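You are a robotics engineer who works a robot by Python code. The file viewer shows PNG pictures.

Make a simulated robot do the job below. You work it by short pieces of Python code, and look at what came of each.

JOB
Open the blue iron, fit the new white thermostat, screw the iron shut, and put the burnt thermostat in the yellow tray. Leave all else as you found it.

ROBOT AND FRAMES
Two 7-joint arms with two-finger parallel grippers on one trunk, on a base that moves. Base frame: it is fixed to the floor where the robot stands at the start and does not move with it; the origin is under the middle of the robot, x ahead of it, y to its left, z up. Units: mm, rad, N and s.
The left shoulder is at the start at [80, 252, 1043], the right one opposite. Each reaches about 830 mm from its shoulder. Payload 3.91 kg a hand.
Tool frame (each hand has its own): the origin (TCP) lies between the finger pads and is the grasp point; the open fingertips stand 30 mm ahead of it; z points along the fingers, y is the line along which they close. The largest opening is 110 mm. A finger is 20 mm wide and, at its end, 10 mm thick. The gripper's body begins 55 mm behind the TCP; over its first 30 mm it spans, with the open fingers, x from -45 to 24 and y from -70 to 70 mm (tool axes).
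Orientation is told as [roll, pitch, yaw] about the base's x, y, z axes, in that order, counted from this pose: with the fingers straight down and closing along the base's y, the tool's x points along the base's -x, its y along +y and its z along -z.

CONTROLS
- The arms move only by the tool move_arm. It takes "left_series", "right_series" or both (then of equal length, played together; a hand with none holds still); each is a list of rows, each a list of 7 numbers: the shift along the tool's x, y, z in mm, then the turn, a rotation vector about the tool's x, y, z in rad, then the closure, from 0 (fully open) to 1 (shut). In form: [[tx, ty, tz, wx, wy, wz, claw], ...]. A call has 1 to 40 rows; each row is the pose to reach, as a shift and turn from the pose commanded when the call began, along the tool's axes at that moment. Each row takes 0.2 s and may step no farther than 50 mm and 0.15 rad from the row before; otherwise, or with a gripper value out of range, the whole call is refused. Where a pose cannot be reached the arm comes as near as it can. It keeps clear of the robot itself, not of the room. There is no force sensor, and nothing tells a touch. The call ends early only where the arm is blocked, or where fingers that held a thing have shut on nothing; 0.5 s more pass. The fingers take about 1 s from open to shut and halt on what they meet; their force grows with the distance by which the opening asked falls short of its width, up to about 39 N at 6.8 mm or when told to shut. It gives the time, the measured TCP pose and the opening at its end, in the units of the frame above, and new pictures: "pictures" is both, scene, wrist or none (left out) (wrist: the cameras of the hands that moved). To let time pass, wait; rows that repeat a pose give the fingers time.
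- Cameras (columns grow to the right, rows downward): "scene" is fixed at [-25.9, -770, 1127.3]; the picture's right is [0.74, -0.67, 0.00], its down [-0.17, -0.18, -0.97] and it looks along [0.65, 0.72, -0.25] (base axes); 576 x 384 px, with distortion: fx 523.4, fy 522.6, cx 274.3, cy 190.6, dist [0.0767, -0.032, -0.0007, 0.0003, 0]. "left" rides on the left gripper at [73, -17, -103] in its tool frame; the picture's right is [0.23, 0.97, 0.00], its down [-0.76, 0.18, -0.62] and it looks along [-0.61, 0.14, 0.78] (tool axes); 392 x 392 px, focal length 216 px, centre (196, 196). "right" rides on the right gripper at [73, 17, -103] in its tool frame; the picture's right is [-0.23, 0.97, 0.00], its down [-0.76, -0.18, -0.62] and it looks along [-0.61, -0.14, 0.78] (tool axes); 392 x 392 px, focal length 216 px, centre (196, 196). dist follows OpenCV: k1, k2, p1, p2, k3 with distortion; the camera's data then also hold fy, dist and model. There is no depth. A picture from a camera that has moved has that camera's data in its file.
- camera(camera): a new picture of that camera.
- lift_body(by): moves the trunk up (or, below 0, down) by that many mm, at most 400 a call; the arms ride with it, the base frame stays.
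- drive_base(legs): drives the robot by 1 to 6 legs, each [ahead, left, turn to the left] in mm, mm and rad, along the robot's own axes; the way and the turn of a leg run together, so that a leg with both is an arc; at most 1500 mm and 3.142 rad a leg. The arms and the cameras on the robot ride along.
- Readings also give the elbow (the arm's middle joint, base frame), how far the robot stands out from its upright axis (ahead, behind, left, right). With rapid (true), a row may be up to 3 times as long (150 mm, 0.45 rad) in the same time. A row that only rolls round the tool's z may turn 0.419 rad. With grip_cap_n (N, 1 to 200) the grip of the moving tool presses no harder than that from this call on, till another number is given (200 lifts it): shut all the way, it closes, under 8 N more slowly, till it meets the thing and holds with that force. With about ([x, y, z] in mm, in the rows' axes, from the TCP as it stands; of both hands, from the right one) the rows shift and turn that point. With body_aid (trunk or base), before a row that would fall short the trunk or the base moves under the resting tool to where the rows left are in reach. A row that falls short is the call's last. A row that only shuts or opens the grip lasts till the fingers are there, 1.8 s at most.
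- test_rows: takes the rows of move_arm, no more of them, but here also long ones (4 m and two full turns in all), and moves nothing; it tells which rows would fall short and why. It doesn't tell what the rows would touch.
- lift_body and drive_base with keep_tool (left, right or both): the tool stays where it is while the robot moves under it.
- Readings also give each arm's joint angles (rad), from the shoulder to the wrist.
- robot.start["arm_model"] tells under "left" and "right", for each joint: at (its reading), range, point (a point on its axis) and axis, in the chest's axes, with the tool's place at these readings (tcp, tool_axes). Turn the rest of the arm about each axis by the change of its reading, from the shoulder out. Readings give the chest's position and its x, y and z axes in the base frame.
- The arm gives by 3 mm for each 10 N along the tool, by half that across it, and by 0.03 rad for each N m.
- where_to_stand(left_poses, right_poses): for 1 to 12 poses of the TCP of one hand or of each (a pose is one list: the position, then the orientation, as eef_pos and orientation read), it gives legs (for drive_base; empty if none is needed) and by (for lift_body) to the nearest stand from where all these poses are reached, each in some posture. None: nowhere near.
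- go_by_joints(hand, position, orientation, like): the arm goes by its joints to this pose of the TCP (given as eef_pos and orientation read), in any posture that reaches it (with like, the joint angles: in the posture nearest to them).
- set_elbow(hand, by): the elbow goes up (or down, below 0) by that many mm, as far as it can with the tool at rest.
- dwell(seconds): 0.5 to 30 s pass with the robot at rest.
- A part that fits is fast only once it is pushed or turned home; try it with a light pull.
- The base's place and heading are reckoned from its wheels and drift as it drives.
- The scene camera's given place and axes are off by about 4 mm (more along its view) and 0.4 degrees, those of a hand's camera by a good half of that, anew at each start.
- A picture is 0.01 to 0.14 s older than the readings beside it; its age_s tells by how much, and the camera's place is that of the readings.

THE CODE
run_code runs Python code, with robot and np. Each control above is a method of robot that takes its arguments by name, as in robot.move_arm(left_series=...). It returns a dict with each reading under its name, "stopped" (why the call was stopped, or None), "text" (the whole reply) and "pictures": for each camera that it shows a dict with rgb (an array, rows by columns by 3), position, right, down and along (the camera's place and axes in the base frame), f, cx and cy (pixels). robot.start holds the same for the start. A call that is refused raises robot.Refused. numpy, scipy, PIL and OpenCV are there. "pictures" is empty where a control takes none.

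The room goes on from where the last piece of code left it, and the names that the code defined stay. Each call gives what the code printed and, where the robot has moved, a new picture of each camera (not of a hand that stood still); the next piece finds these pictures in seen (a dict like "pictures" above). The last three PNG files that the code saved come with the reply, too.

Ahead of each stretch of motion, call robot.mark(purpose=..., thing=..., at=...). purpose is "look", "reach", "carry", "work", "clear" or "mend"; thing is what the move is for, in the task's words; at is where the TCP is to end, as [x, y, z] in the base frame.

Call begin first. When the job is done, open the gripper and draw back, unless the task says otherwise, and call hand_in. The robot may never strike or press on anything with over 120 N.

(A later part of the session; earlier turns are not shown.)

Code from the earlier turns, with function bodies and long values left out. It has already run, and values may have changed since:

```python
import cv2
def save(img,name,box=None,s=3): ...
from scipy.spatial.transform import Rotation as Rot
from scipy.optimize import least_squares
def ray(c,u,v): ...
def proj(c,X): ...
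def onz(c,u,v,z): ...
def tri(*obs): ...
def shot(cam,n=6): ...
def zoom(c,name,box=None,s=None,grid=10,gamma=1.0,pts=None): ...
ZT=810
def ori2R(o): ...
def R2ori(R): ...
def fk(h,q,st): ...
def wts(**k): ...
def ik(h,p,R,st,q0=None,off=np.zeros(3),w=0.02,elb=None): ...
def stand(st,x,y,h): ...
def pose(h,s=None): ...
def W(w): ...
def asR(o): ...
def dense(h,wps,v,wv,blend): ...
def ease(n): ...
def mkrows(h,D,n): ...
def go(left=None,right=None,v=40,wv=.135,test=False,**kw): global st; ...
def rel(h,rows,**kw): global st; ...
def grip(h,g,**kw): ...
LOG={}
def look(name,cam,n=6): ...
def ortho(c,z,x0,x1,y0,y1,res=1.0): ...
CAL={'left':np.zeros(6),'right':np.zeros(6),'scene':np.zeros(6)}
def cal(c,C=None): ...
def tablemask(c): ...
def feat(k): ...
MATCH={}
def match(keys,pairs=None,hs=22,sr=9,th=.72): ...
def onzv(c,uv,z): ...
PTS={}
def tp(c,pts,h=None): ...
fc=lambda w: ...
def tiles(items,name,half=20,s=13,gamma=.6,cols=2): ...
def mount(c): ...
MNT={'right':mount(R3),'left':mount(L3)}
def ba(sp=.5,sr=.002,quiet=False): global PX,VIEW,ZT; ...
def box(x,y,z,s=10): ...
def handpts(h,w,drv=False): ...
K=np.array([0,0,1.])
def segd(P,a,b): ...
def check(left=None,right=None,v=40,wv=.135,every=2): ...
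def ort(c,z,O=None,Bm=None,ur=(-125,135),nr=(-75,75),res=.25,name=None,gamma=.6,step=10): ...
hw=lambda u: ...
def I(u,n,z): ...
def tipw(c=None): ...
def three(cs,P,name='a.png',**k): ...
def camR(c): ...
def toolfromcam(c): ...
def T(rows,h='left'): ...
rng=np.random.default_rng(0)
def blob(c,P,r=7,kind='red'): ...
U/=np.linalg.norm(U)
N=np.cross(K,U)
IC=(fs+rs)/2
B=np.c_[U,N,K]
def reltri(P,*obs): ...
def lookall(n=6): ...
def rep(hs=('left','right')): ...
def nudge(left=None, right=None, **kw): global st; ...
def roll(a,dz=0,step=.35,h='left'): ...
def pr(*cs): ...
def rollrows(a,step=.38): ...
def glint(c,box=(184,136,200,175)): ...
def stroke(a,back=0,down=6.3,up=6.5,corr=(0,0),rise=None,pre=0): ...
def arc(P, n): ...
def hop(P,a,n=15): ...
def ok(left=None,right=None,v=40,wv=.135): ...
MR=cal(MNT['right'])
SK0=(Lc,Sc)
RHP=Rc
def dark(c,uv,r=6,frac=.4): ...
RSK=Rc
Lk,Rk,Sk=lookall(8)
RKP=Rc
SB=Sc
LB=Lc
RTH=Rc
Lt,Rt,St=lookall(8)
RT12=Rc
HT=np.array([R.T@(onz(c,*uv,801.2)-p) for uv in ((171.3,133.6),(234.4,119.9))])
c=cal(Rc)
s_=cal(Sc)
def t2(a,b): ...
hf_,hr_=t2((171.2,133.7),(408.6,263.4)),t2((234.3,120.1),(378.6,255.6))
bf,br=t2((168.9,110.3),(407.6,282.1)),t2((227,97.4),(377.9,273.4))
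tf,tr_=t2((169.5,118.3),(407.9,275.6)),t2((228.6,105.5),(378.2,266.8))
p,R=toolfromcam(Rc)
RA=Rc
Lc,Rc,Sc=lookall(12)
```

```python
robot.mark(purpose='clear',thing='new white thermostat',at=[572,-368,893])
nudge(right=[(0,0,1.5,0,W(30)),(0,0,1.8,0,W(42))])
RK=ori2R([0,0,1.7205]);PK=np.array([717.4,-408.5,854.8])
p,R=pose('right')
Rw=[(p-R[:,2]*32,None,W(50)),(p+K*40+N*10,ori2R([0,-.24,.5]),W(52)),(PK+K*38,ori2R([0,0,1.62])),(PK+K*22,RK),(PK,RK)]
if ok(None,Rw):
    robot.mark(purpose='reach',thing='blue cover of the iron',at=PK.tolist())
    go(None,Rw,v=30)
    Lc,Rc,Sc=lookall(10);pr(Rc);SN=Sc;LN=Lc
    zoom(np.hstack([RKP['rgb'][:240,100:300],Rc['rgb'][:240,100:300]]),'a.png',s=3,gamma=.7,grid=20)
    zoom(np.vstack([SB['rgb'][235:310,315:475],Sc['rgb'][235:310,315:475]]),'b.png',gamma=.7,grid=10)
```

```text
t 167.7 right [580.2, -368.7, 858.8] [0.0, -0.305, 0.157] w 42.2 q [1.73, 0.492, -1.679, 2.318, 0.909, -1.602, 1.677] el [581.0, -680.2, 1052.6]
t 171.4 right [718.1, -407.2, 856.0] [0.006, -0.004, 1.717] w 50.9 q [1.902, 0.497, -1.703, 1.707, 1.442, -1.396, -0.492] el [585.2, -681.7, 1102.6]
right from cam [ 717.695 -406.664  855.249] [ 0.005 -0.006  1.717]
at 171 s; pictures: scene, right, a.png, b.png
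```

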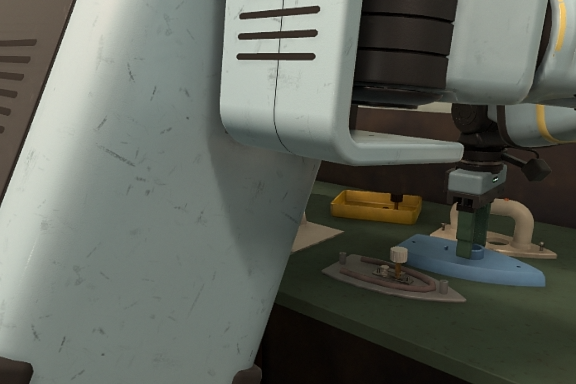

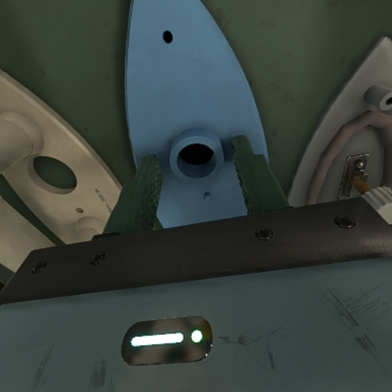

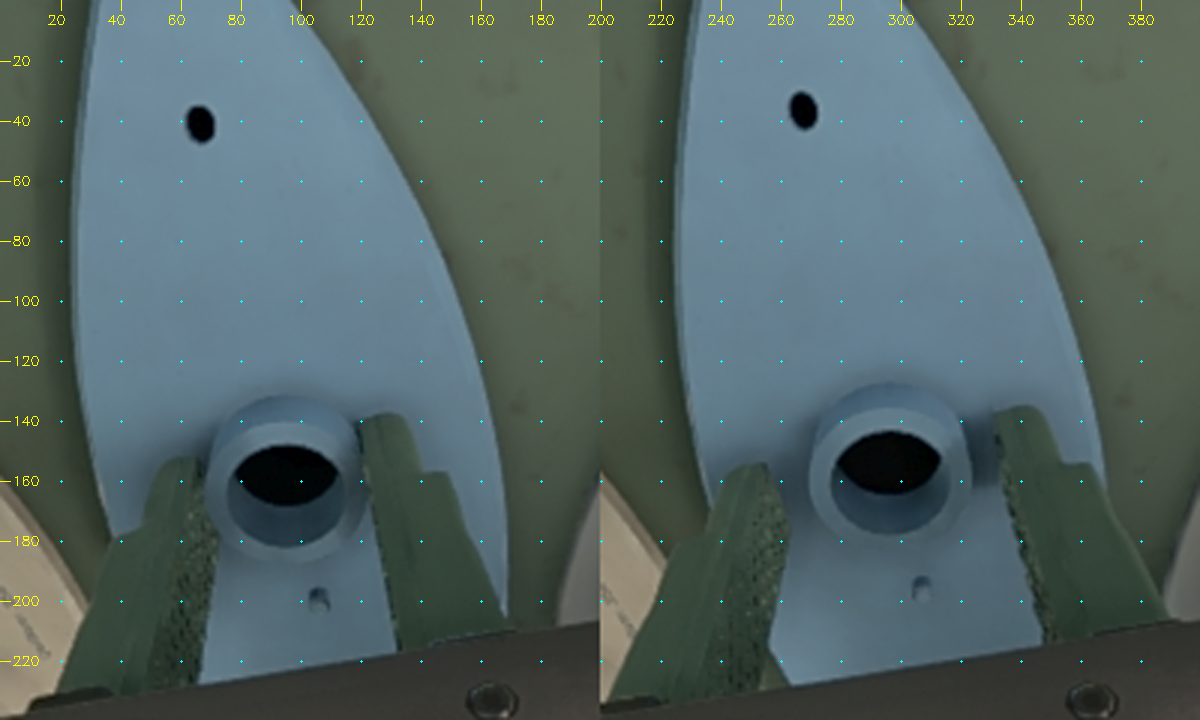

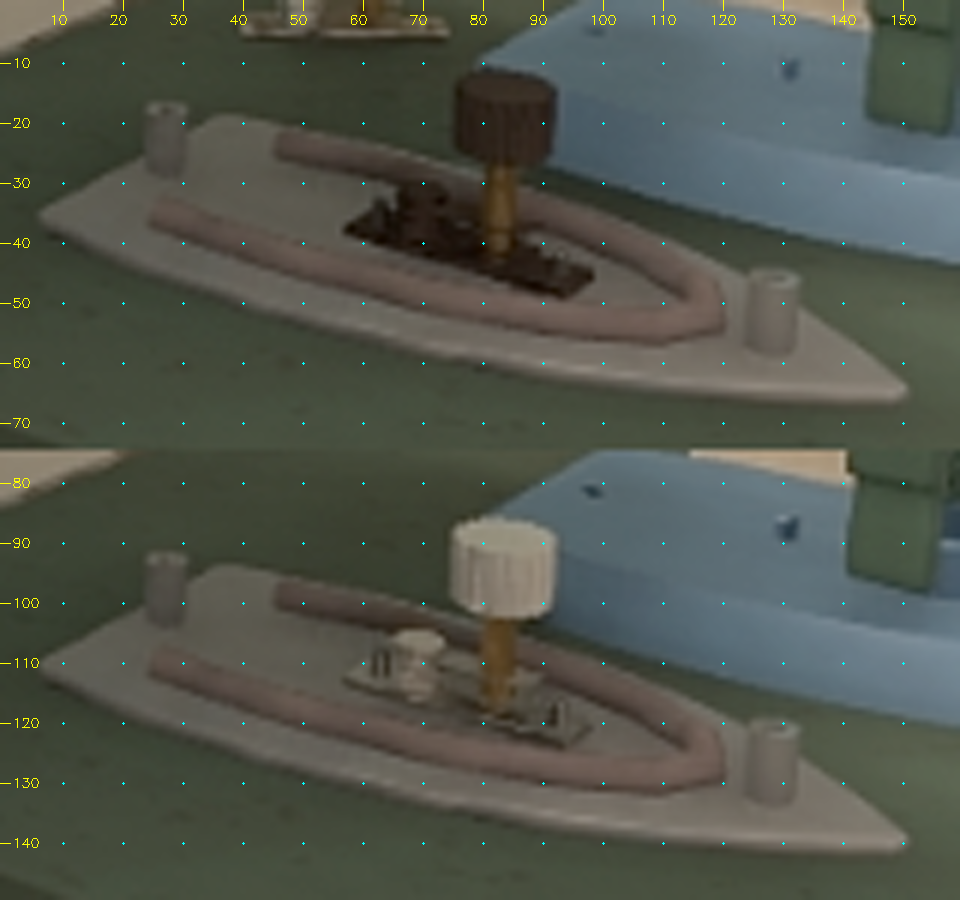

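```python
def track(ref,cur,uv,hs=9,sr=10):
    g=lambda c:(lambda a:cv2.GaussianBlur(np.hypot(cv2.Sobel(a,5,1,0),cv2.Sobel(a,5,0,1)),(0,0),.8))(np.log(c['rgb'].astype(np.float32).mean(2)+10))
    a=np.pad(g(ref),40);b=np.pad(g(cur),40);u,v=int(round(uv[0]))+40,int(round(uv[1]))+40
    r=cv2.matchTemplate(b[v-hs-sr:v+hs+sr+1,u-hs-sr:u+hs+sr+1],a[v-hs:v+hs+1,u-hs:u+hs+1],cv2.TM_CCOEFF_NORMED);i,j=np.unravel_index(r[1:-1,1:-1].argmax(),(2*sr-1,)*2);i+=1;j+=1
    di=(r[i-1,j]-r[i+1,j])/2/(r[i-1,j]+r[i+1,j]-2*r[i,j]);dj=(r[i,j-1]-r[i,j+1])/2/(r[i,j-1]+r[i,j+1]-2*r[i,j])
    return np.array(uv)+[j+dj-sr,i+di-sr],r.max()
def shift(ref,cur,F):
    X=np.array([onz(MR,*f[:2],f[2]) for f in F]);o=[track(ref,cur,f[:2],f[3]) for f in F];uv=np.array([a for a,b in o])
    s=least_squares(lambda x:np.r_[(proj(MR,Rot.from_rotvec(x[3:]).apply(X)+x[:3])-uv).ravel()/.3,x[3:5]/.004],np.zeros(6))
    print('shift',s.x[:3],s.x[3:]*1e3,'res',s.fun[:-2]*.3,'ncc',[round(float(b),2) for a,b in o]);return s.x
FK_=[(166.7,41,33.5,10),(195,156,19,20),(206,199,30,6),(127,100,36,8),(247,75,40,8)]
x=shift(RKP,Rc,FK_[:3])
rel('right',[[x[0],x[1],x[2]*.5,0,0,0,W(46)]])
grip('right',1.,grip_cap_n=30)
Lk2,Rk2,Sk2=lookall(8);pr(Rk2);x=shift(RKP,Rk2,FK_[:3]);XK=x
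```

```text
shift [1.634 1.12  2.313] [-0.019  0.412 -4.361] res [ 0.002  0.01  -0.007 -0.047  0.005  0.043] ncc [0.97, 0.95, 0.88]
t 172.1 right [717.3, -408.5, 853.5] [0.006, -0.006, 1.717] w 45.8 q [1.901, 0.503, -1.705, 1.712, 1.438, -1.393, -0.49] el [590.4, -683.7, 1101.9]
t 173.1 right [717.4, -408.6, 853.5] [0.006, -0.006, 1.717] w 35.1 q [1.899, 0.503, -1.703, 1.71, 1.44, -1.395, -0.49] el [591.4, -682.0, 1102.3]
right from cam [ 716.211 -407.709  854.263] [ 0.007 -0.007  1.72 ]
shift [ 0.181 -0.048  0.584] [ 0.611 -0.322 -4.268] res [ 0.056 -0.022 -0.16   0.079  0.116 -0.065] ncc [0.98, 0.98, 0.94]
at 173 s; pictures: scene, right
```

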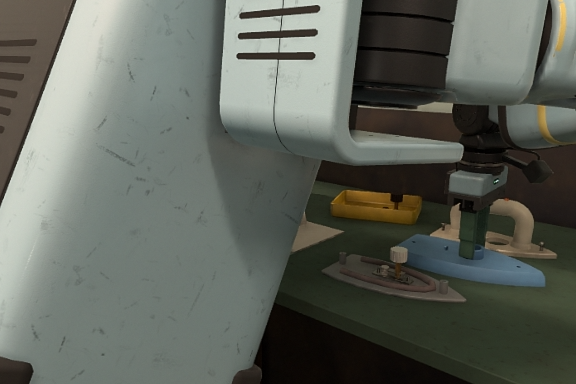

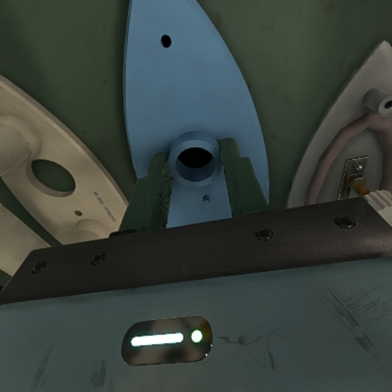

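```python
def key(c): return [k for k,v in LOG.items() if v is c][0]
def relpose(ref,cur):
    a,b=key(ref),key(cur);keep=dict(MATCH);MATCH.clear();match([a,b],th=.8);m=MATCH[a,b];MATCH.clear();MATCH.update(keep)
    X=onzv(cal(ref),m[:,:2],ZT);h=cur['cam']
    def f(x):
        e=(proj(cal(cur,{h:CAL[h]+x}),X)-m[:,2:]).ravel()/.25;return np.r_[e/(1+e*e/2)**.25,x[:3]/1.,x[3:]/.003]
    s=least_squares(f,np.zeros(6),x_scale=[1,1,1,.003,.003,.003]);M=cal(MNT[h])
    def tl(v): R=camR(v)@camR(M).T;return v['position']-R@M['position'],R
    p0,R0_=tl(cal(ref));p1,R1_=tl(cal(cur,{h:CAL[h]+s.x}))
    d=(p1-p0)@B;w=Rot.from_matrix(R1_@R0_.T).as_rotvec()@B
    print('n',len(X),'rms',round(float(np.sqrt(np.mean(s.fun**2))*.25),2),'TCP du,dn,dz',d,'rot mrad',w*1e3);return d,w
p=pose('right')[0];RK2=ori2R([0.003,-0.005,1.716]);PK2=np.array([587.2,-366.7,860.3])
Rw=[(p+K*45,None),(p+K*64-N*22-U*10,None),(PK2+K*66+N*12+U*6,RK2),(PK2+K*58,RK2),(PK2+K*34,RK2)]
robot.mark(purpose='carry',thing='blue cover of the iron',at=PK2.tolist())
go(None,Rw,v=26)
Lc,Rc,Sc=lookall(10);pr(Rc);d,w=relpose(Rk,Rc);shift(RKP,Rc,FK_[:3])
zoom(Rc,'a.png',(150,120,240,210),gamma=.6)
zoom(np.vstack([Sk['rgb'][210:310,310:480],Sc['rgb'][210:310,310:480]]),'b.png',gamma=.7,grid=10)
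```

```text
t 175.6 right [587.1, -367.9, 894.7] [0.004, -0.004, 1.717] w 35.1 q [1.951, 0.475, -1.695, 2.154, 1.431, -1.473, -0.03] el [594.6, -677.1, 1117.0]
right from cam [ 586.926 -367.382  893.302] [ 0.003 -0.004  1.717]
n 17 rms 0.12 TCP du,dn,dz [ 1.363 -0.007 34.503] rot mrad [-0.619 -1.113 -3.015]
shift [ 0.133 -0.171  1.215] [-0.448 -1.713 -3.872] res [-0.062 -0.03   0.176  0.158 -0.127 -0.153] ncc [0.91, 0.73, 0.94]
at 176 s; pictures: scene, right, a.png, b.png
```

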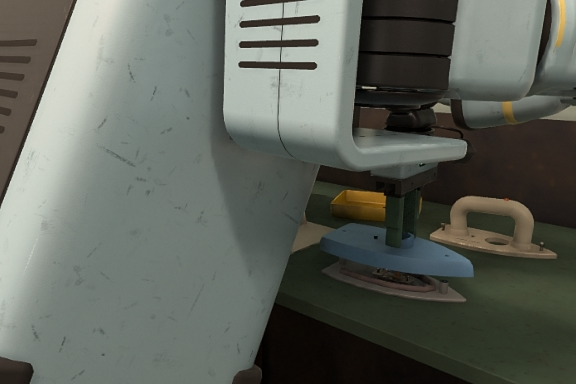

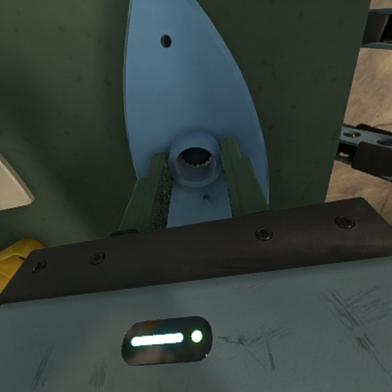

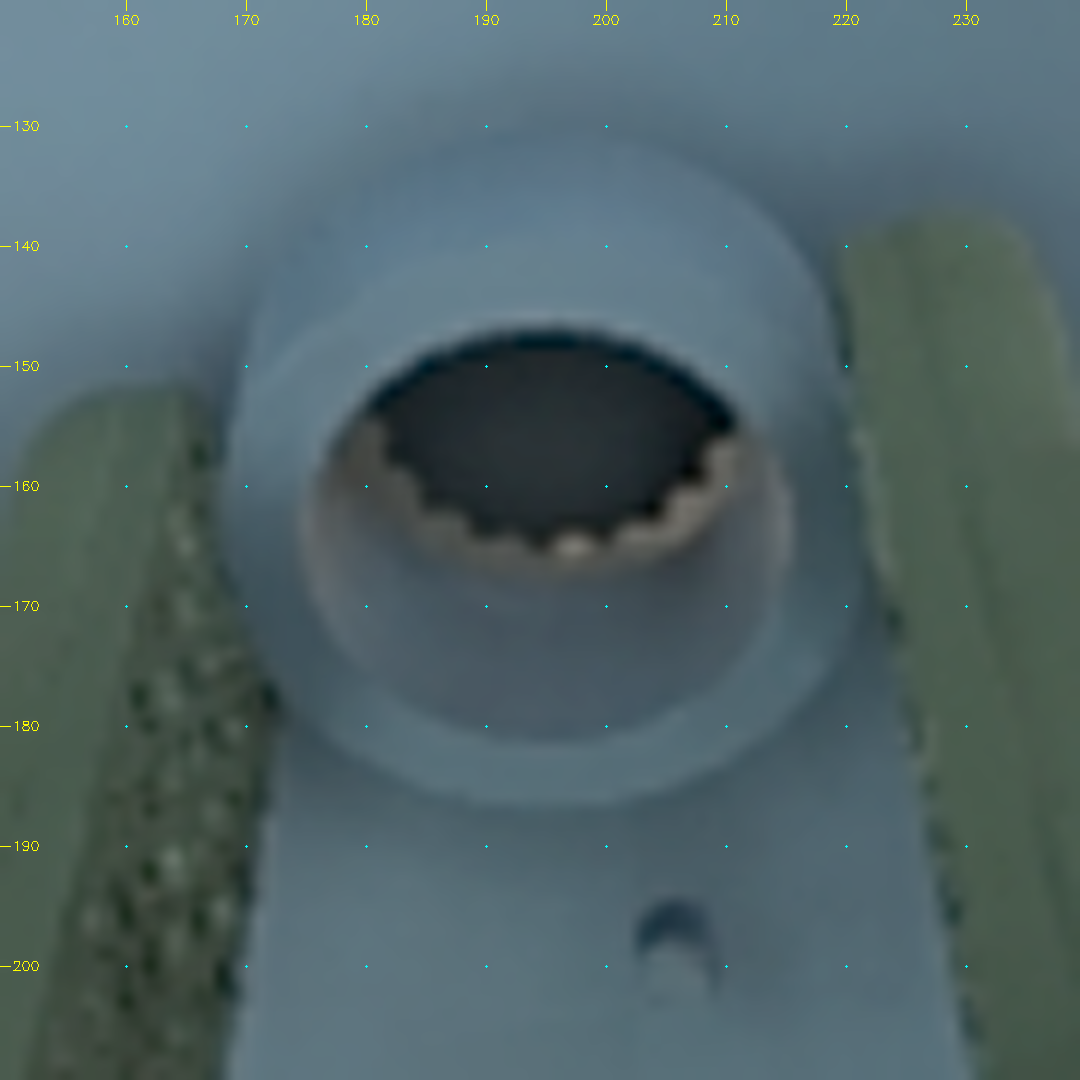

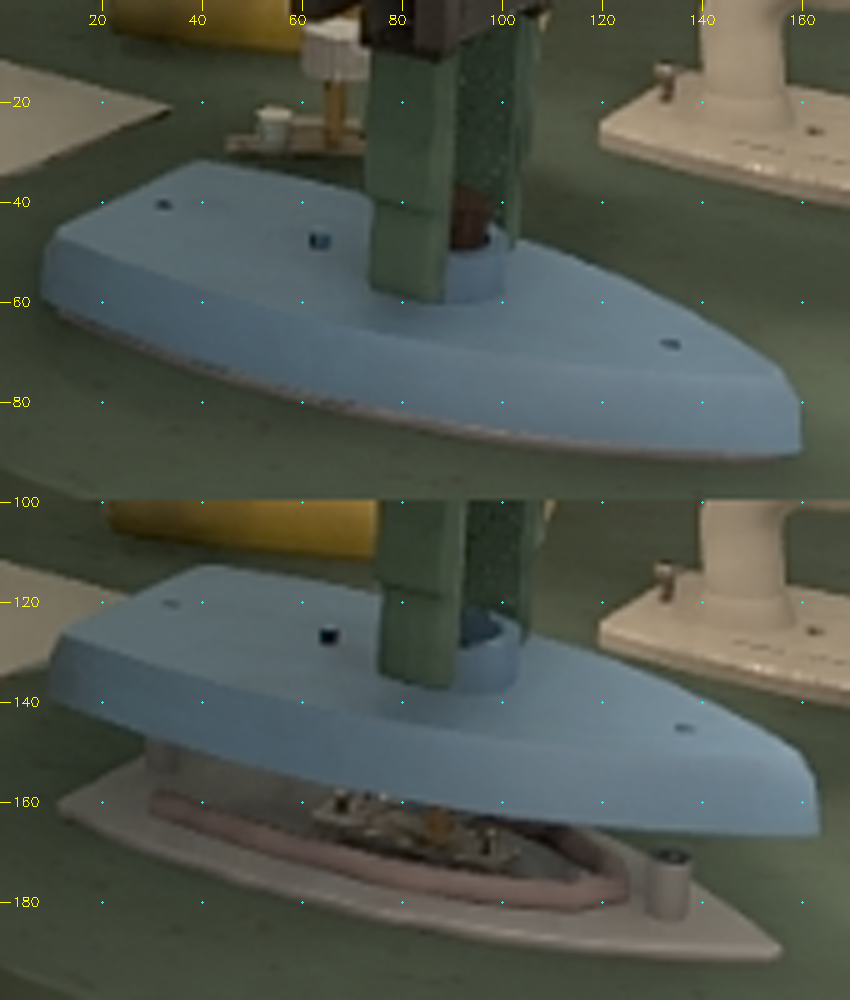

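```python
nudge(right=[(-1.3,-.2,-1),(-1.3,-.2,-5),(-1.3,-.2,-12),(-1.3,-.2,-20),(-1.3,-.2,-26),(-1.3,-.2,-29)])
Lc,Rc,Sc=lookall(10);pr(Rc);d,w=relpose(Rk,Rc)
tiles([(Rk,(167,41)),(Rc,(167,41))],'a.png',half=12,s=22)
zoom(np.vstack([Sk['rgb'][210:310,310:480],Sc['rgb'][210:310,310:480]]),'b.png',gamma=.7,grid=10)
```

```text
t 177.2 right [587.4, -366.4, 865.8] [0.001, -0.003, 1.72] w 35.1 q [1.899, 0.464, -1.733, 2.131, 1.36, -1.443, -0.03] el [592.6, -673.5, 1100.7]
right from cam [ 587.554 -365.419  864.612] [ 0.003 -0.005  1.719]
n 31 rms 0.21 TCP du,dn,dz [-0.999 -0.176  6.239] rot mrad [-0.541  0.195 -2.415]
at 177 s; pictures: scene, right, a.png, b.png
```

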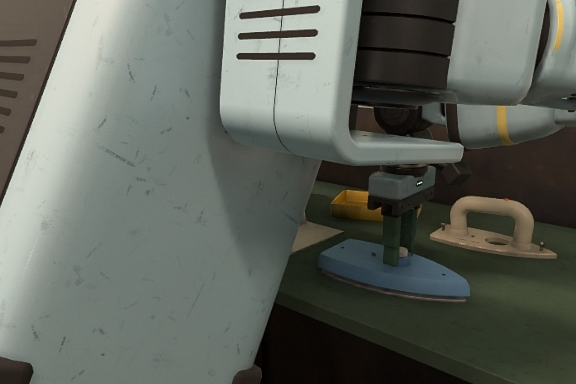

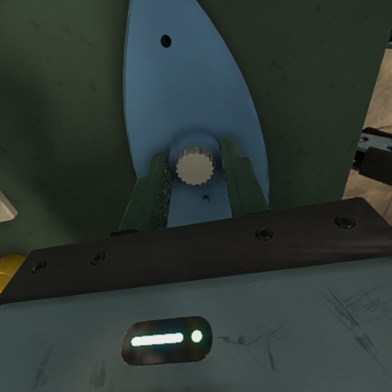

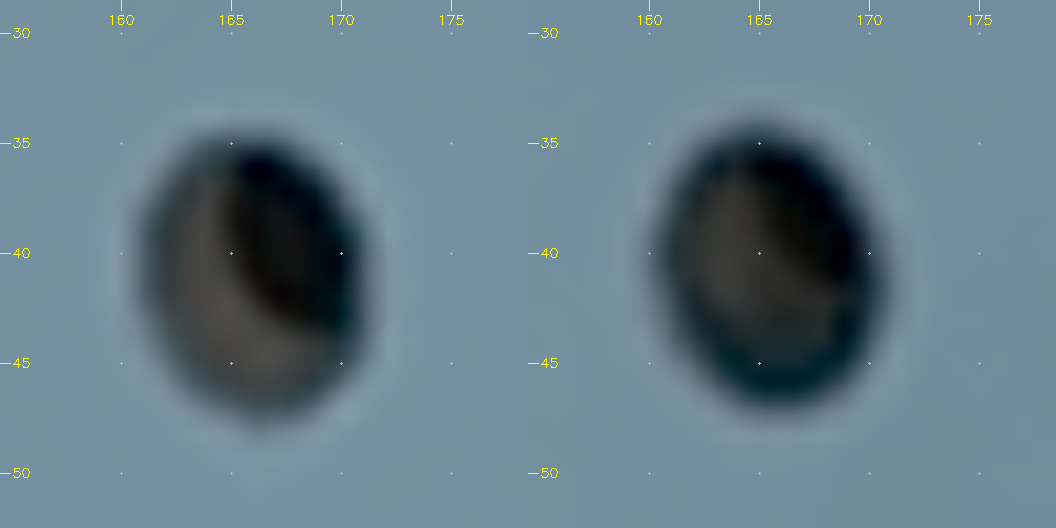

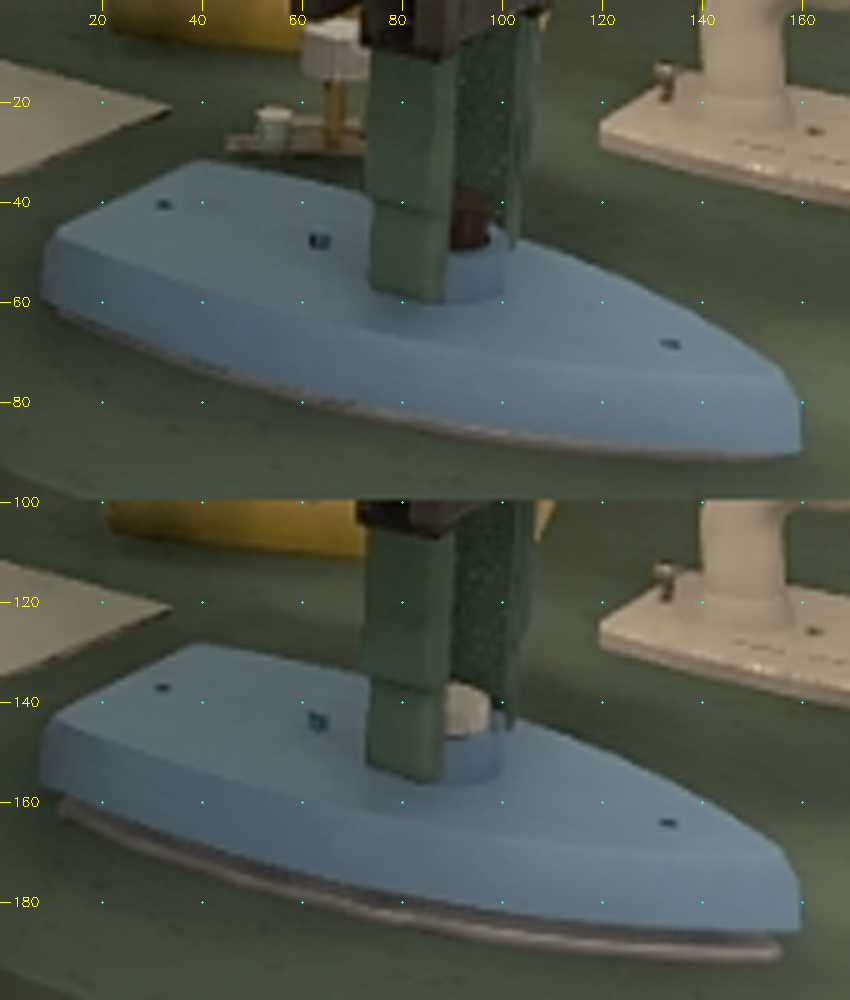

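```python
print('now',onz(MR,168.9,36.5,41.5)-onz(MR,165.5,40.8,34),'ref',onz(MR,169,38.4,36)-onz(MR,166.2,41.2,33.5))
L0_=SK0[0]
for a,b in (((19.2,72),(20.6,71.8)),((123.6,81.8),(124.1,81.7))):
    pa=dark(L0_,a,4);pb=dark(LB,b,2);pc=dark(LN,b,2);print(pa,pb,pc,(onz(cal(L0_),*pb,822.5)-onz(cal(L0_),*pa,824.5))@B)
print(track(L0_,LB,(200,85),15,3),track(L0_,LN,(200,85),15,3))
tiles([(RA,(110,137)),(RA,(319,91)),(RSK,(172,39)),(RSK,(214,215))],'a.png',half=12,s=22)
```

```text
now [1.209 1.464 7.5  ] ref [0.744 1.505 2.5  ]
[19.117 72.321] [20.732 71.893] [20.818 71.92 ] [-1.418 -0.418 -2.   ]
[123.646  82.103] [124.137  81.874] [124.117  81.864] [-0.275  0.018 -2.   ]
(array([199.985,  85.065]), np.float32(0.9982396)) (array([199.896,  85.053]), np.float32(0.99801224))
at 177 s; pictures: a.png
```

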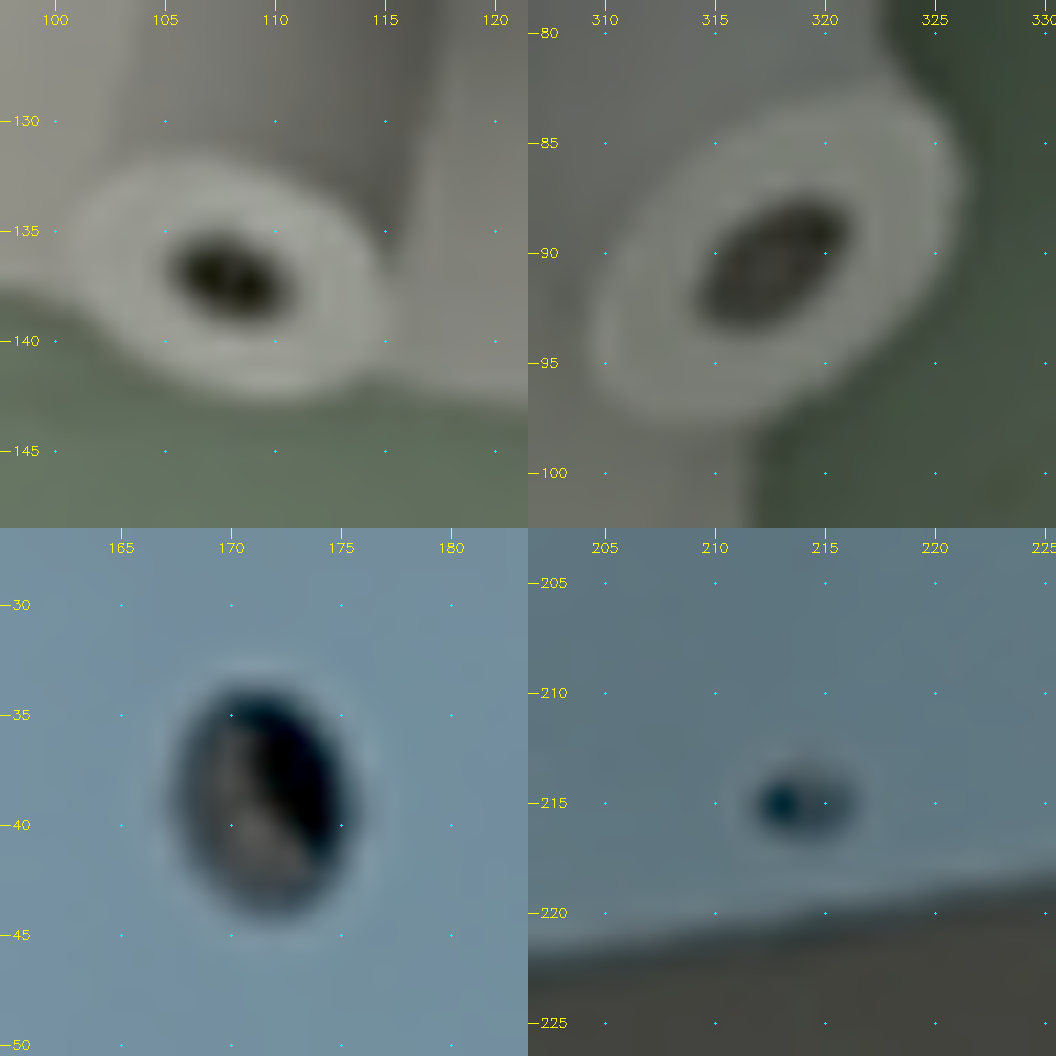

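```python
robot.mark(purpose='work',thing='blue cover of the iron',at=PK2.tolist())
nudge(right=[(1.1,-.2,-1.5,.005),(1.1,-.2,-4.5,.005),(1.1,-.2,-7,.005)])
Lc,Rc,Sc=lookall(10);pr(Rc);d,w=relpose(Rk,Rc);shift(RKP,Rc,[FK_[0],(195,133,22,8),FK_[2]])
tiles([(Rk,(167,41)),(Rc,(167,41))],'a.png',half=12,s=22)
zoom(np.vstack([Sk['rgb'][210:310,310:480],Sc['rgb'][210:310,310:480]]),'b.png',gamma=.7,grid=10)
zoom(np.hstack([Rk['rgb'][120:210,150:240],Rc['rgb'][120:210,150:240]]),'c.png',gamma=.7,grid=10)
```

```text
t 178.0 right [587.3, -367.7, 860.9] [0.001, -0.003, 1.718] w 35.1 q [1.888, 0.468, -1.742, 2.126, 1.346, -1.436, -0.035] el [596.2, -675.8, 1098.7]
right from cam [ 587.582 -365.888  859.19 ] [ 0.003 -0.007  1.717]
n 36 rms 0.17 TCP du,dn,dz [0.376 0.149 0.524] rot mrad [-0.187 -0.995 -2.551]
shift [-0.93   0.542 -4.342] [-1.527 27.296 -2.03 ] res [ 0.372  0.883 -0.641 -2.753  0.266  2.288] ncc [0.83, 0.64, 0.75]
at 178 s; pictures: scene, right, a.png, b.png, c.png
```

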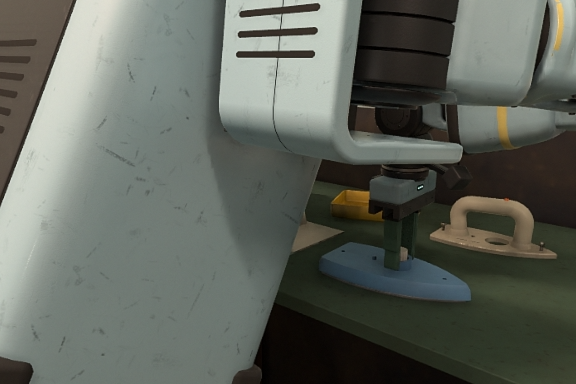

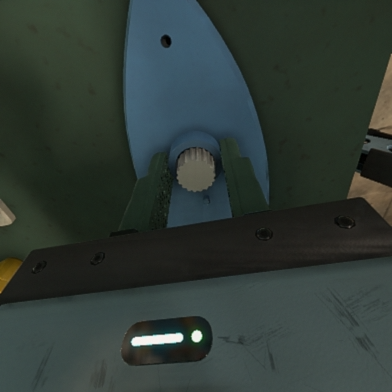

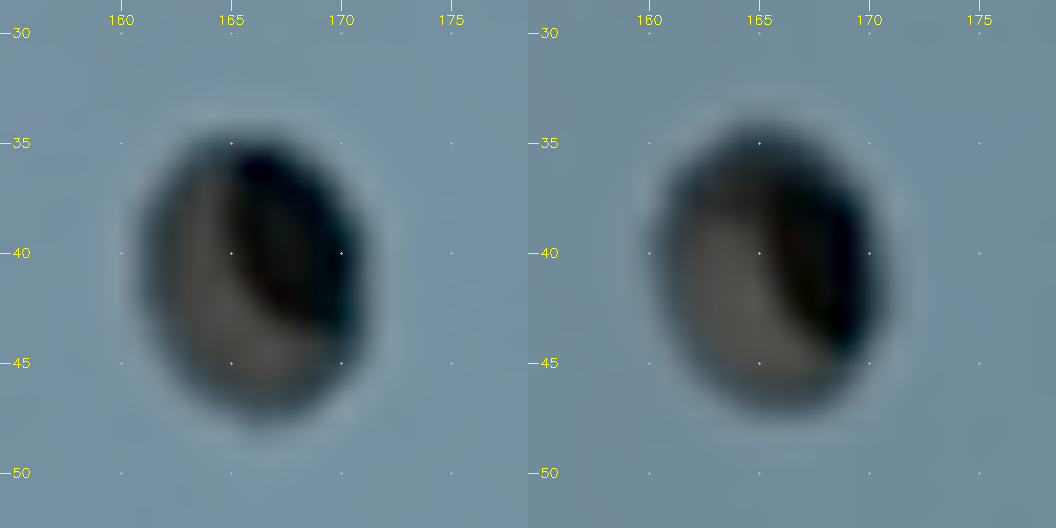

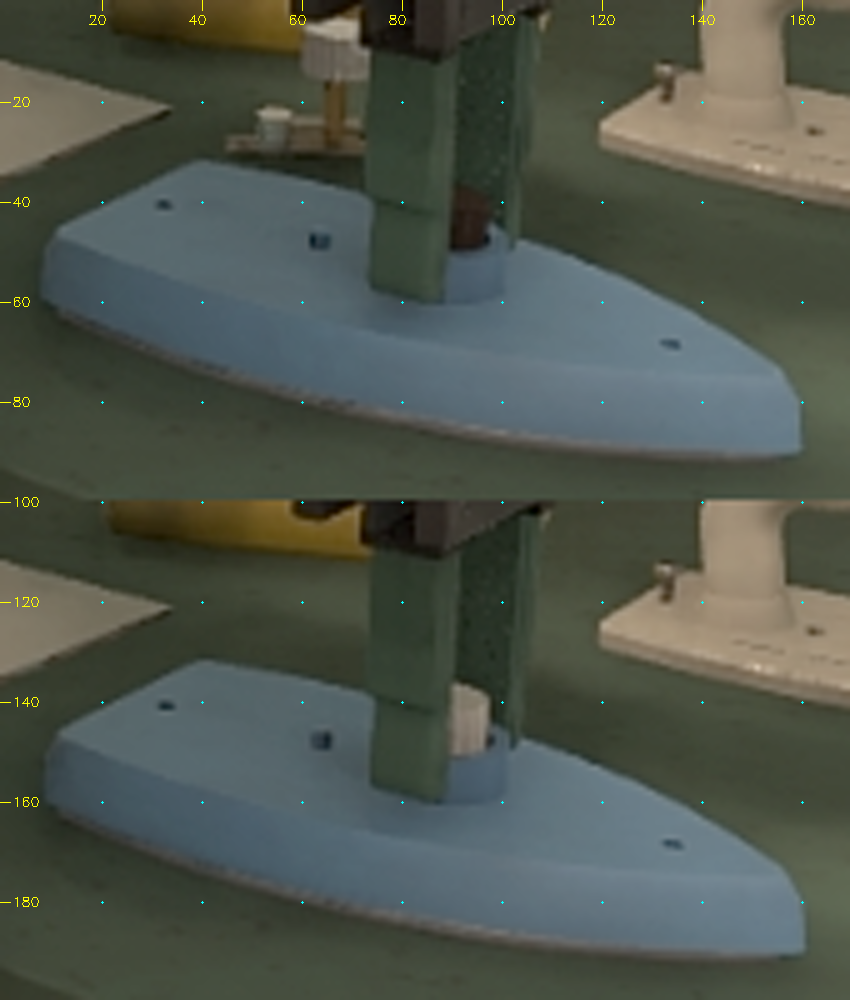

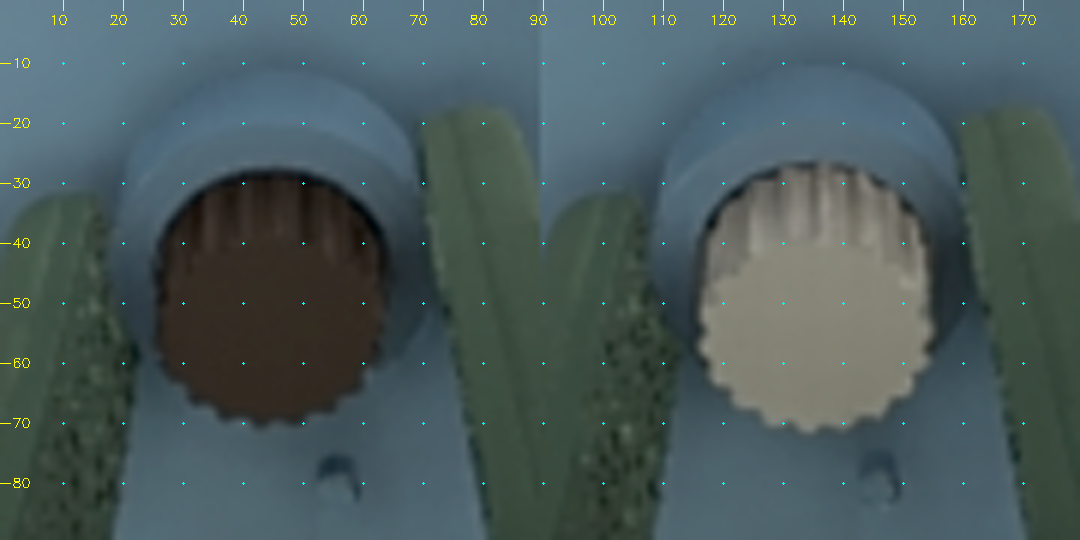

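```python
RKS=Rc
MATCH0=dict(MATCH);PTS0=dict(PTS)
ks=[key(c) for c in (RSK,Rk,RKP,RTH,RT12,RA,Rk2,RKS,LN)]
MATCH.clear();match(ks+['R3','L6','L10','R6'],th=.8)
for k in MATCH:
    if len(MATCH[k])>25: MATCH[k]=MATCH[k][rng.choice(len(MATCH[k]),25,replace=False)]
MATCH.update(MATCH0)
bF=I(81.5,0,821);bR=I(-81.5,0,821)
PTS['bF']={key(c):dark(c,dark(c,proj(cal(c),bF),4),4) for c in (RTH,RT12,RA)};PTS['bR']={key(c):dark(c,dark(c,proj(cal(c),bR),4),5) for c in (RTH,RT12,RA)}
PTS['bF'][key(LN)]=(20.8,71.9);PTS['bR'][key(LN)]=(124.12,81.87)
PTS['kF']={key(RSK):(171.6,39.0),key(Rk):(166.2,41.2),key(LN):(19.12,72.32)};PTS['kR']={key(RSK):(214.2,215),key(LN):(123.65,82.1)}
print(PTS['bF'],PTS['bR'])
s=ba(quiet=True)
for n in ('bF','kF','bR','kR'): print(n,(PX[n]-IC)@B+[0,0,IC[2]])
zk=(PX['kF'][2]+PX['kR'][2])/2
print('front now',(onz(VIEW[key(RKS)],165.5,40.8,zk)-IC)@B)
pa=dark(Lc,(123.6,82),4);print('rear now',pa,(onz(VIEW[key(LN)],*pa,PX['kR'][2])-onz(VIEW[key(LN)],123.65,82.1,PX['kR'][2])+PX['kR']-IC)@B,track(LN,Lc,(200,85),15,3))
```

```text
{'R40': array([120.408, 140.897]), 'R42': array([107.753, 147.113]), 'R47': array([108.828, 136.371]), 'L50': (20.8, 71.9)} {'R40': array([313.743,  98.199]), 'R42': array([328.441,  97.699]), 'R47': array([318.15 ,  90.901]), 'L50': (124.12, 81.87)}
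left [0.908 1.508 0.71 ] [-2.165 -0.319 -0.975] sd [0.189 0.272 0.36 ] [1.009 1.007 0.916]
right [ 0.652  2.23  -1.041] [-3.276 -1.23  -1.357] sd [0.169 0.252 0.287] [0.816 0.932 0.731]
scene [ 8.719 -0.067 -3.897] [-6.934 -4.602  5.414] sd [0.836 0.504 0.884] [0.388 0.982 0.421]
ZT 799.6159744963578 0.3142013840784197 finger [-0.231  0.771 -0.388] rms 0.3806422020264787
lamp [ 587.851 -373.293  909.589] [0.217 0.227 0.4  ]
fs [ 596.647 -432.88   835.682] [0.31  0.344 0.46 ]
rs [ 572.925 -271.711  835.645] [0.606 0.605 0.751]
hf [ 833.176 -301.011  809.8  ] [0.53  0.39  0.896]
bF [ 596.557 -432.176  820.651] [0.858 0.548 0.983]
bR [ 573.197 -271.648  822.452] [0.487 0.441 0.667]
kF [ 596.778 -433.143  824.585] [0.28  0.235 1.113]
kR [ 573.214 -271.623  825.206] [0.434 0.588 0.819]
bF [ 81.028   0.181 820.651]
kF [ 82.016   0.259 824.585]
bR [-81.192   0.345 822.452]
kR [-81.213   0.365 825.206]
front now [ 82.661   0.341 -10.579]
rear now [123.036  81.986] [-80.241   0.283 -10.268] (array([200.029,  85.01 ]), np.float32(0.9996868))
at 178 s; pictures: none, as the robot has not moved
```

```python
ML=cal(MNT['left']);MR=cal(MNT['right'])
nudge(right=[(-.35,0,1.2),(-.7,0,1.0),(-.7,0,0)])
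Lc,Rc,Sc=lookall(10);pr(Rc);d,w=relpose(Rk,Rc)
print('rear',dark(Lc,(123.6,82),4),track(LN,Lc,(200,85),15,3))
for uv in ((342.5,250.4),(443.8,278.2),(466,296),(320,268)): print(track(Sk,Sc,uv,6,3)[0]-uv,end=' ')
tiles([(Rk,(167,41)),(Rc,(167,41))],'a.png',half=12,s=22,gamma=.45)
```

```text
t 178.8 right [587.6, -367.3, 860.9] [0.003, -0.003, 1.72] w 35.1 q [1.888, 0.466, -1.74, 2.122, 1.347, -1.438, -0.038] el [593.5, -670.5, 1098.2]
right from cam [ 587.909 -365.518  859.157] [ 0.004 -0.007  1.718]
n 36 rms 0.14 TCP du,dn,dz [0.21  0.407 0.55 ] rot mrad [-1.125 -0.468 -2.211]
rear [123.397  82.583] (array([199.966,  85.197]), np.float32(0.987474))
[0.399 0.184] [0.567 0.145] [ 0.681 -0.132] [0.887 0.737]
at 179 s; pictures: scene, a.png
```

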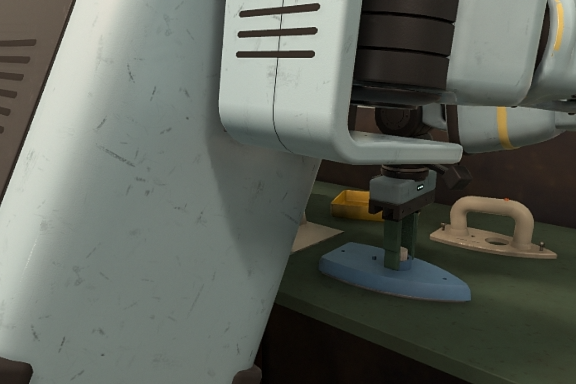

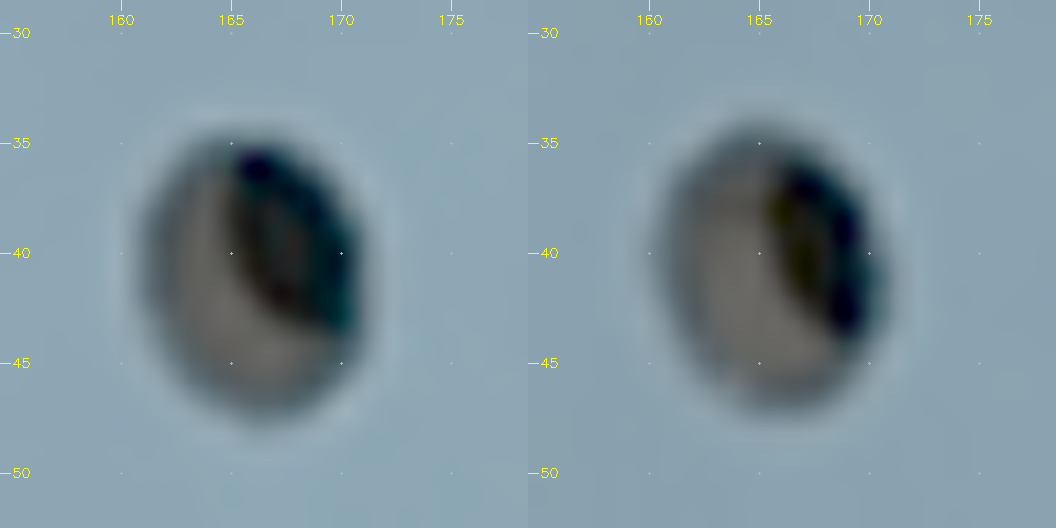

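```python
nudge(right=[(-.1,-.5,1.2,.002),(-.2,-1.0,1.0,.004),(-.2,-1.0,0,.004)])
Lc,Rc,Sc=lookall(10);pr(Rc);d,w=relpose(Rk,Rc)
print('rear',dark(Lc,(123.6,82),4),track(LN,Lc,(200,85),15,3))
for uv in ((342.5,250.4),(443.8,278.2),(466,296),(320,268)): print(track(Sk,Sc,uv,6,3)[0]-uv,end=' ')
tiles([(Rk,(167,41)),(Rc,(167,41))],'a.png',half=12,s=22,gamma=.45)
```

```text
t 179.5 right [585.9, -365.6, 860.0] [0.0, -0.005, 1.708] w 35.1 q [1.887, 0.464, -1.74, 2.129, 1.342, -1.44, -0.021] el [592.2, -670.8, 1095.2]
right from cam [ 586.524 -364.828  860.158] [ 0.002 -0.005  1.709]
n 38 rms 0.14 TCP du,dn,dz [-0.435 -0.54   0.585] rot mrad [  1.768  -1.001 -11.674]
rear [123.633  82.029] (array([200.008,  85.026]), np.float32(0.9996317))
[-0.095 -0.086] [-0.131  0.047] [-0.188 -0.032] [0.022 0.043]
at 179 s; pictures: scene, a.png
```

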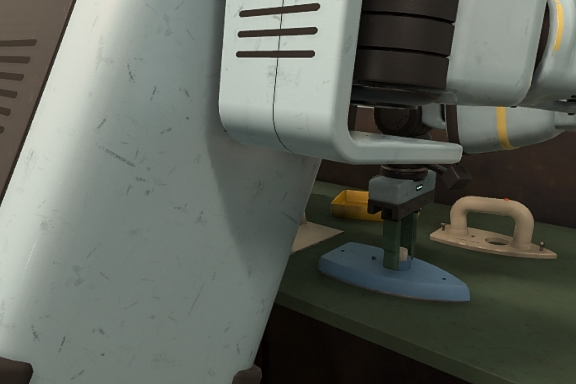

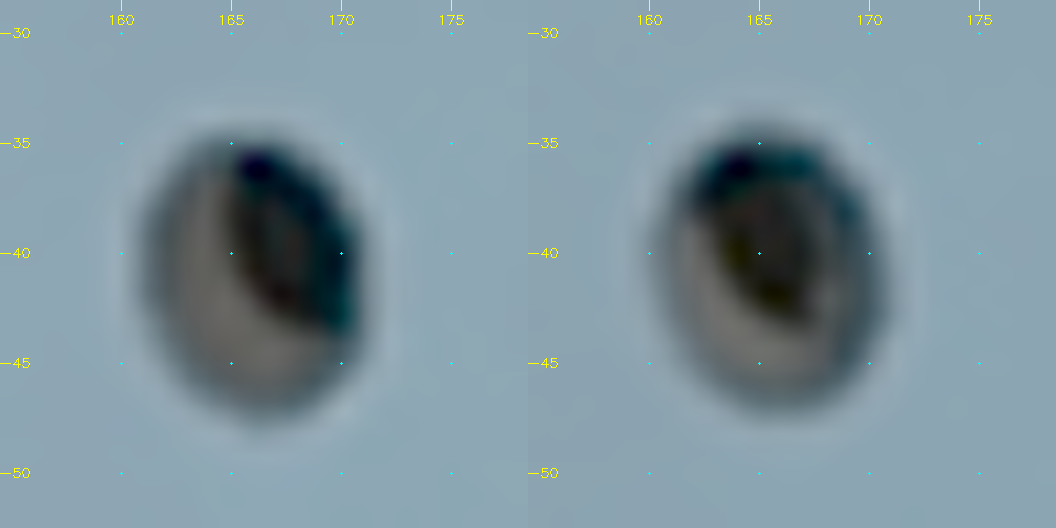

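```python
nudge(right=[(.1,.35,1.2,-.003),(.25,.7,1.0,-.005),(.25,.7,-.5,-.005)])
Lc,Rc,Sc=lookall(10);pr(Rc);d,w=relpose(Rk,Rc)
print('rear',dark(Lc,(123.6,82),4),track(LN,Lc,(200,85),15,3))
for uv in ((342.5,250.4),(443.8,278.2),(466,296),(320,268)): print(track(Sk,Sc,uv,6,3)[0]-uv,end=' ')
tiles([(Rk,(167,41)),(Rc,(167,41))],'a.png',half=12,s=22,gamma=.45)
```

```text
t 180.2 right [586.1, -365.7, 860.0] [0.001, -0.003, 1.717] w 35.1 q [1.887, 0.466, -1.74, 2.128, 1.342, -1.438, -0.031] el [592.2, -670.8, 1095.2]
right from cam [ 586.49  -365.606  858.941] [ 0.001 -0.005  1.718]
n 36 rms 0.12 TCP du,dn,dz [-0.228 -0.404  0.529] rot mrad [ 0.931  0.256 -2.636]
rear [123.604  81.779] (array([199.899,  85.137]), np.float32(0.9941045))
[-0.191 -0.006] [-0.171  0.025] [-0.154 -0.106] [-0.161  0.14 ]
at 180 s; pictures: scene, a.png
```

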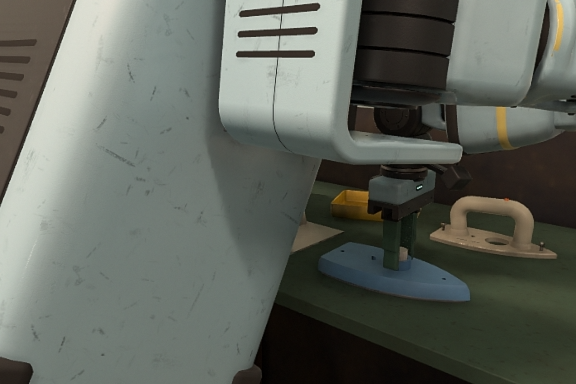

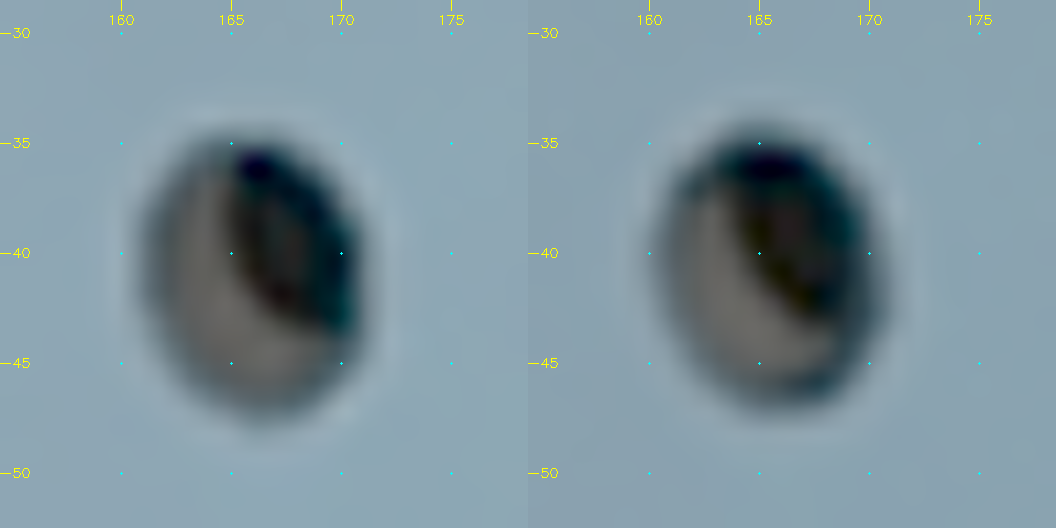

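```python
robot.mark(purpose='clear',thing='blue cover of the iron',at=(PK2+K*50).tolist())
grip('right',W(52))
p=pose('right')[0];PH=np.array([837.0,-372.2,877.8]);RHh=ori2R([0,0,1.72])
Rw=[(p+K*38,None),(p+K*62+N*30,RHh),(PH+K*52-N*22,RHh),(PH+K*40,RHh),(PH,RHh,W(44))]
robot.mark(purpose='reach',thing='handle of the blue iron',at=PH.tolist())
go(None,Rw,v=36)
Lc,Rc,Sc=lookall(10);pr(Rc);LK3=Lc;SK3=Sc
FH=[(184,148.5,-4,11),(170,36,45,14),(231,137,71,8),(140,110,74,12)]
x=shift(RHP,Rc,FH)
print('holes',dark(Lc,(123.6,82),4),dark(Lc,(19.2,72),4),track(LN,Lc,(200,85),15,3))
for uv in ((342.5,250.4),(443.8,278.2),(466,296),(320,268)): print(track(SK0[1],Sc,uv,6,3)[0]-uv,end=' ')
zoom(np.hstack([RHP['rgb'][:240,100:300],Rc['rgb'][:240,100:300]]),'a.png',s=3,gamma=.7,grid=20)
zoom(Sc,'b.png',(305,170,576,310),gamma=.7)
```

```text
t 180.9 right [586.1, -366.6, 858.3] [0.001, -0.003, 1.717] w 52.0 q [1.883, 0.464, -1.744, 2.126, 1.337, -1.436, -0.031] el [591.6, -670.5, 1099.0]
t 183.7 right [836.0, -373.0, 879.1] [-0.004, 0.0, 1.72] w 43.3 q [1.925, 0.197, -1.646, 1.059, 1.531, -1.44, -0.853] el [616.0, -584.9, 1112.8]
right from cam [ 836.529 -372.185  879.727] [ 0.001 -0.002  1.72 ]
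shift [ 2.267  2.864 -5.668] [-19.83  -22.281 -80.086] res [ 2.387  0.661 -3.044 -0.68  -2.369  1.974  2.843 -2.003] ncc [0.94, 0.94, 0.5, 0.99]
holes [123.555  81.701] [18.666 71.54 ] (array([200.04,  84.99]), np.float32(0.99935645))
[-0.1    0.043] [-0.402  0.128] [-0.295  0.096] [-0.396  0.216]
at 184 s; pictures: scene, right, a.png, b.png
```

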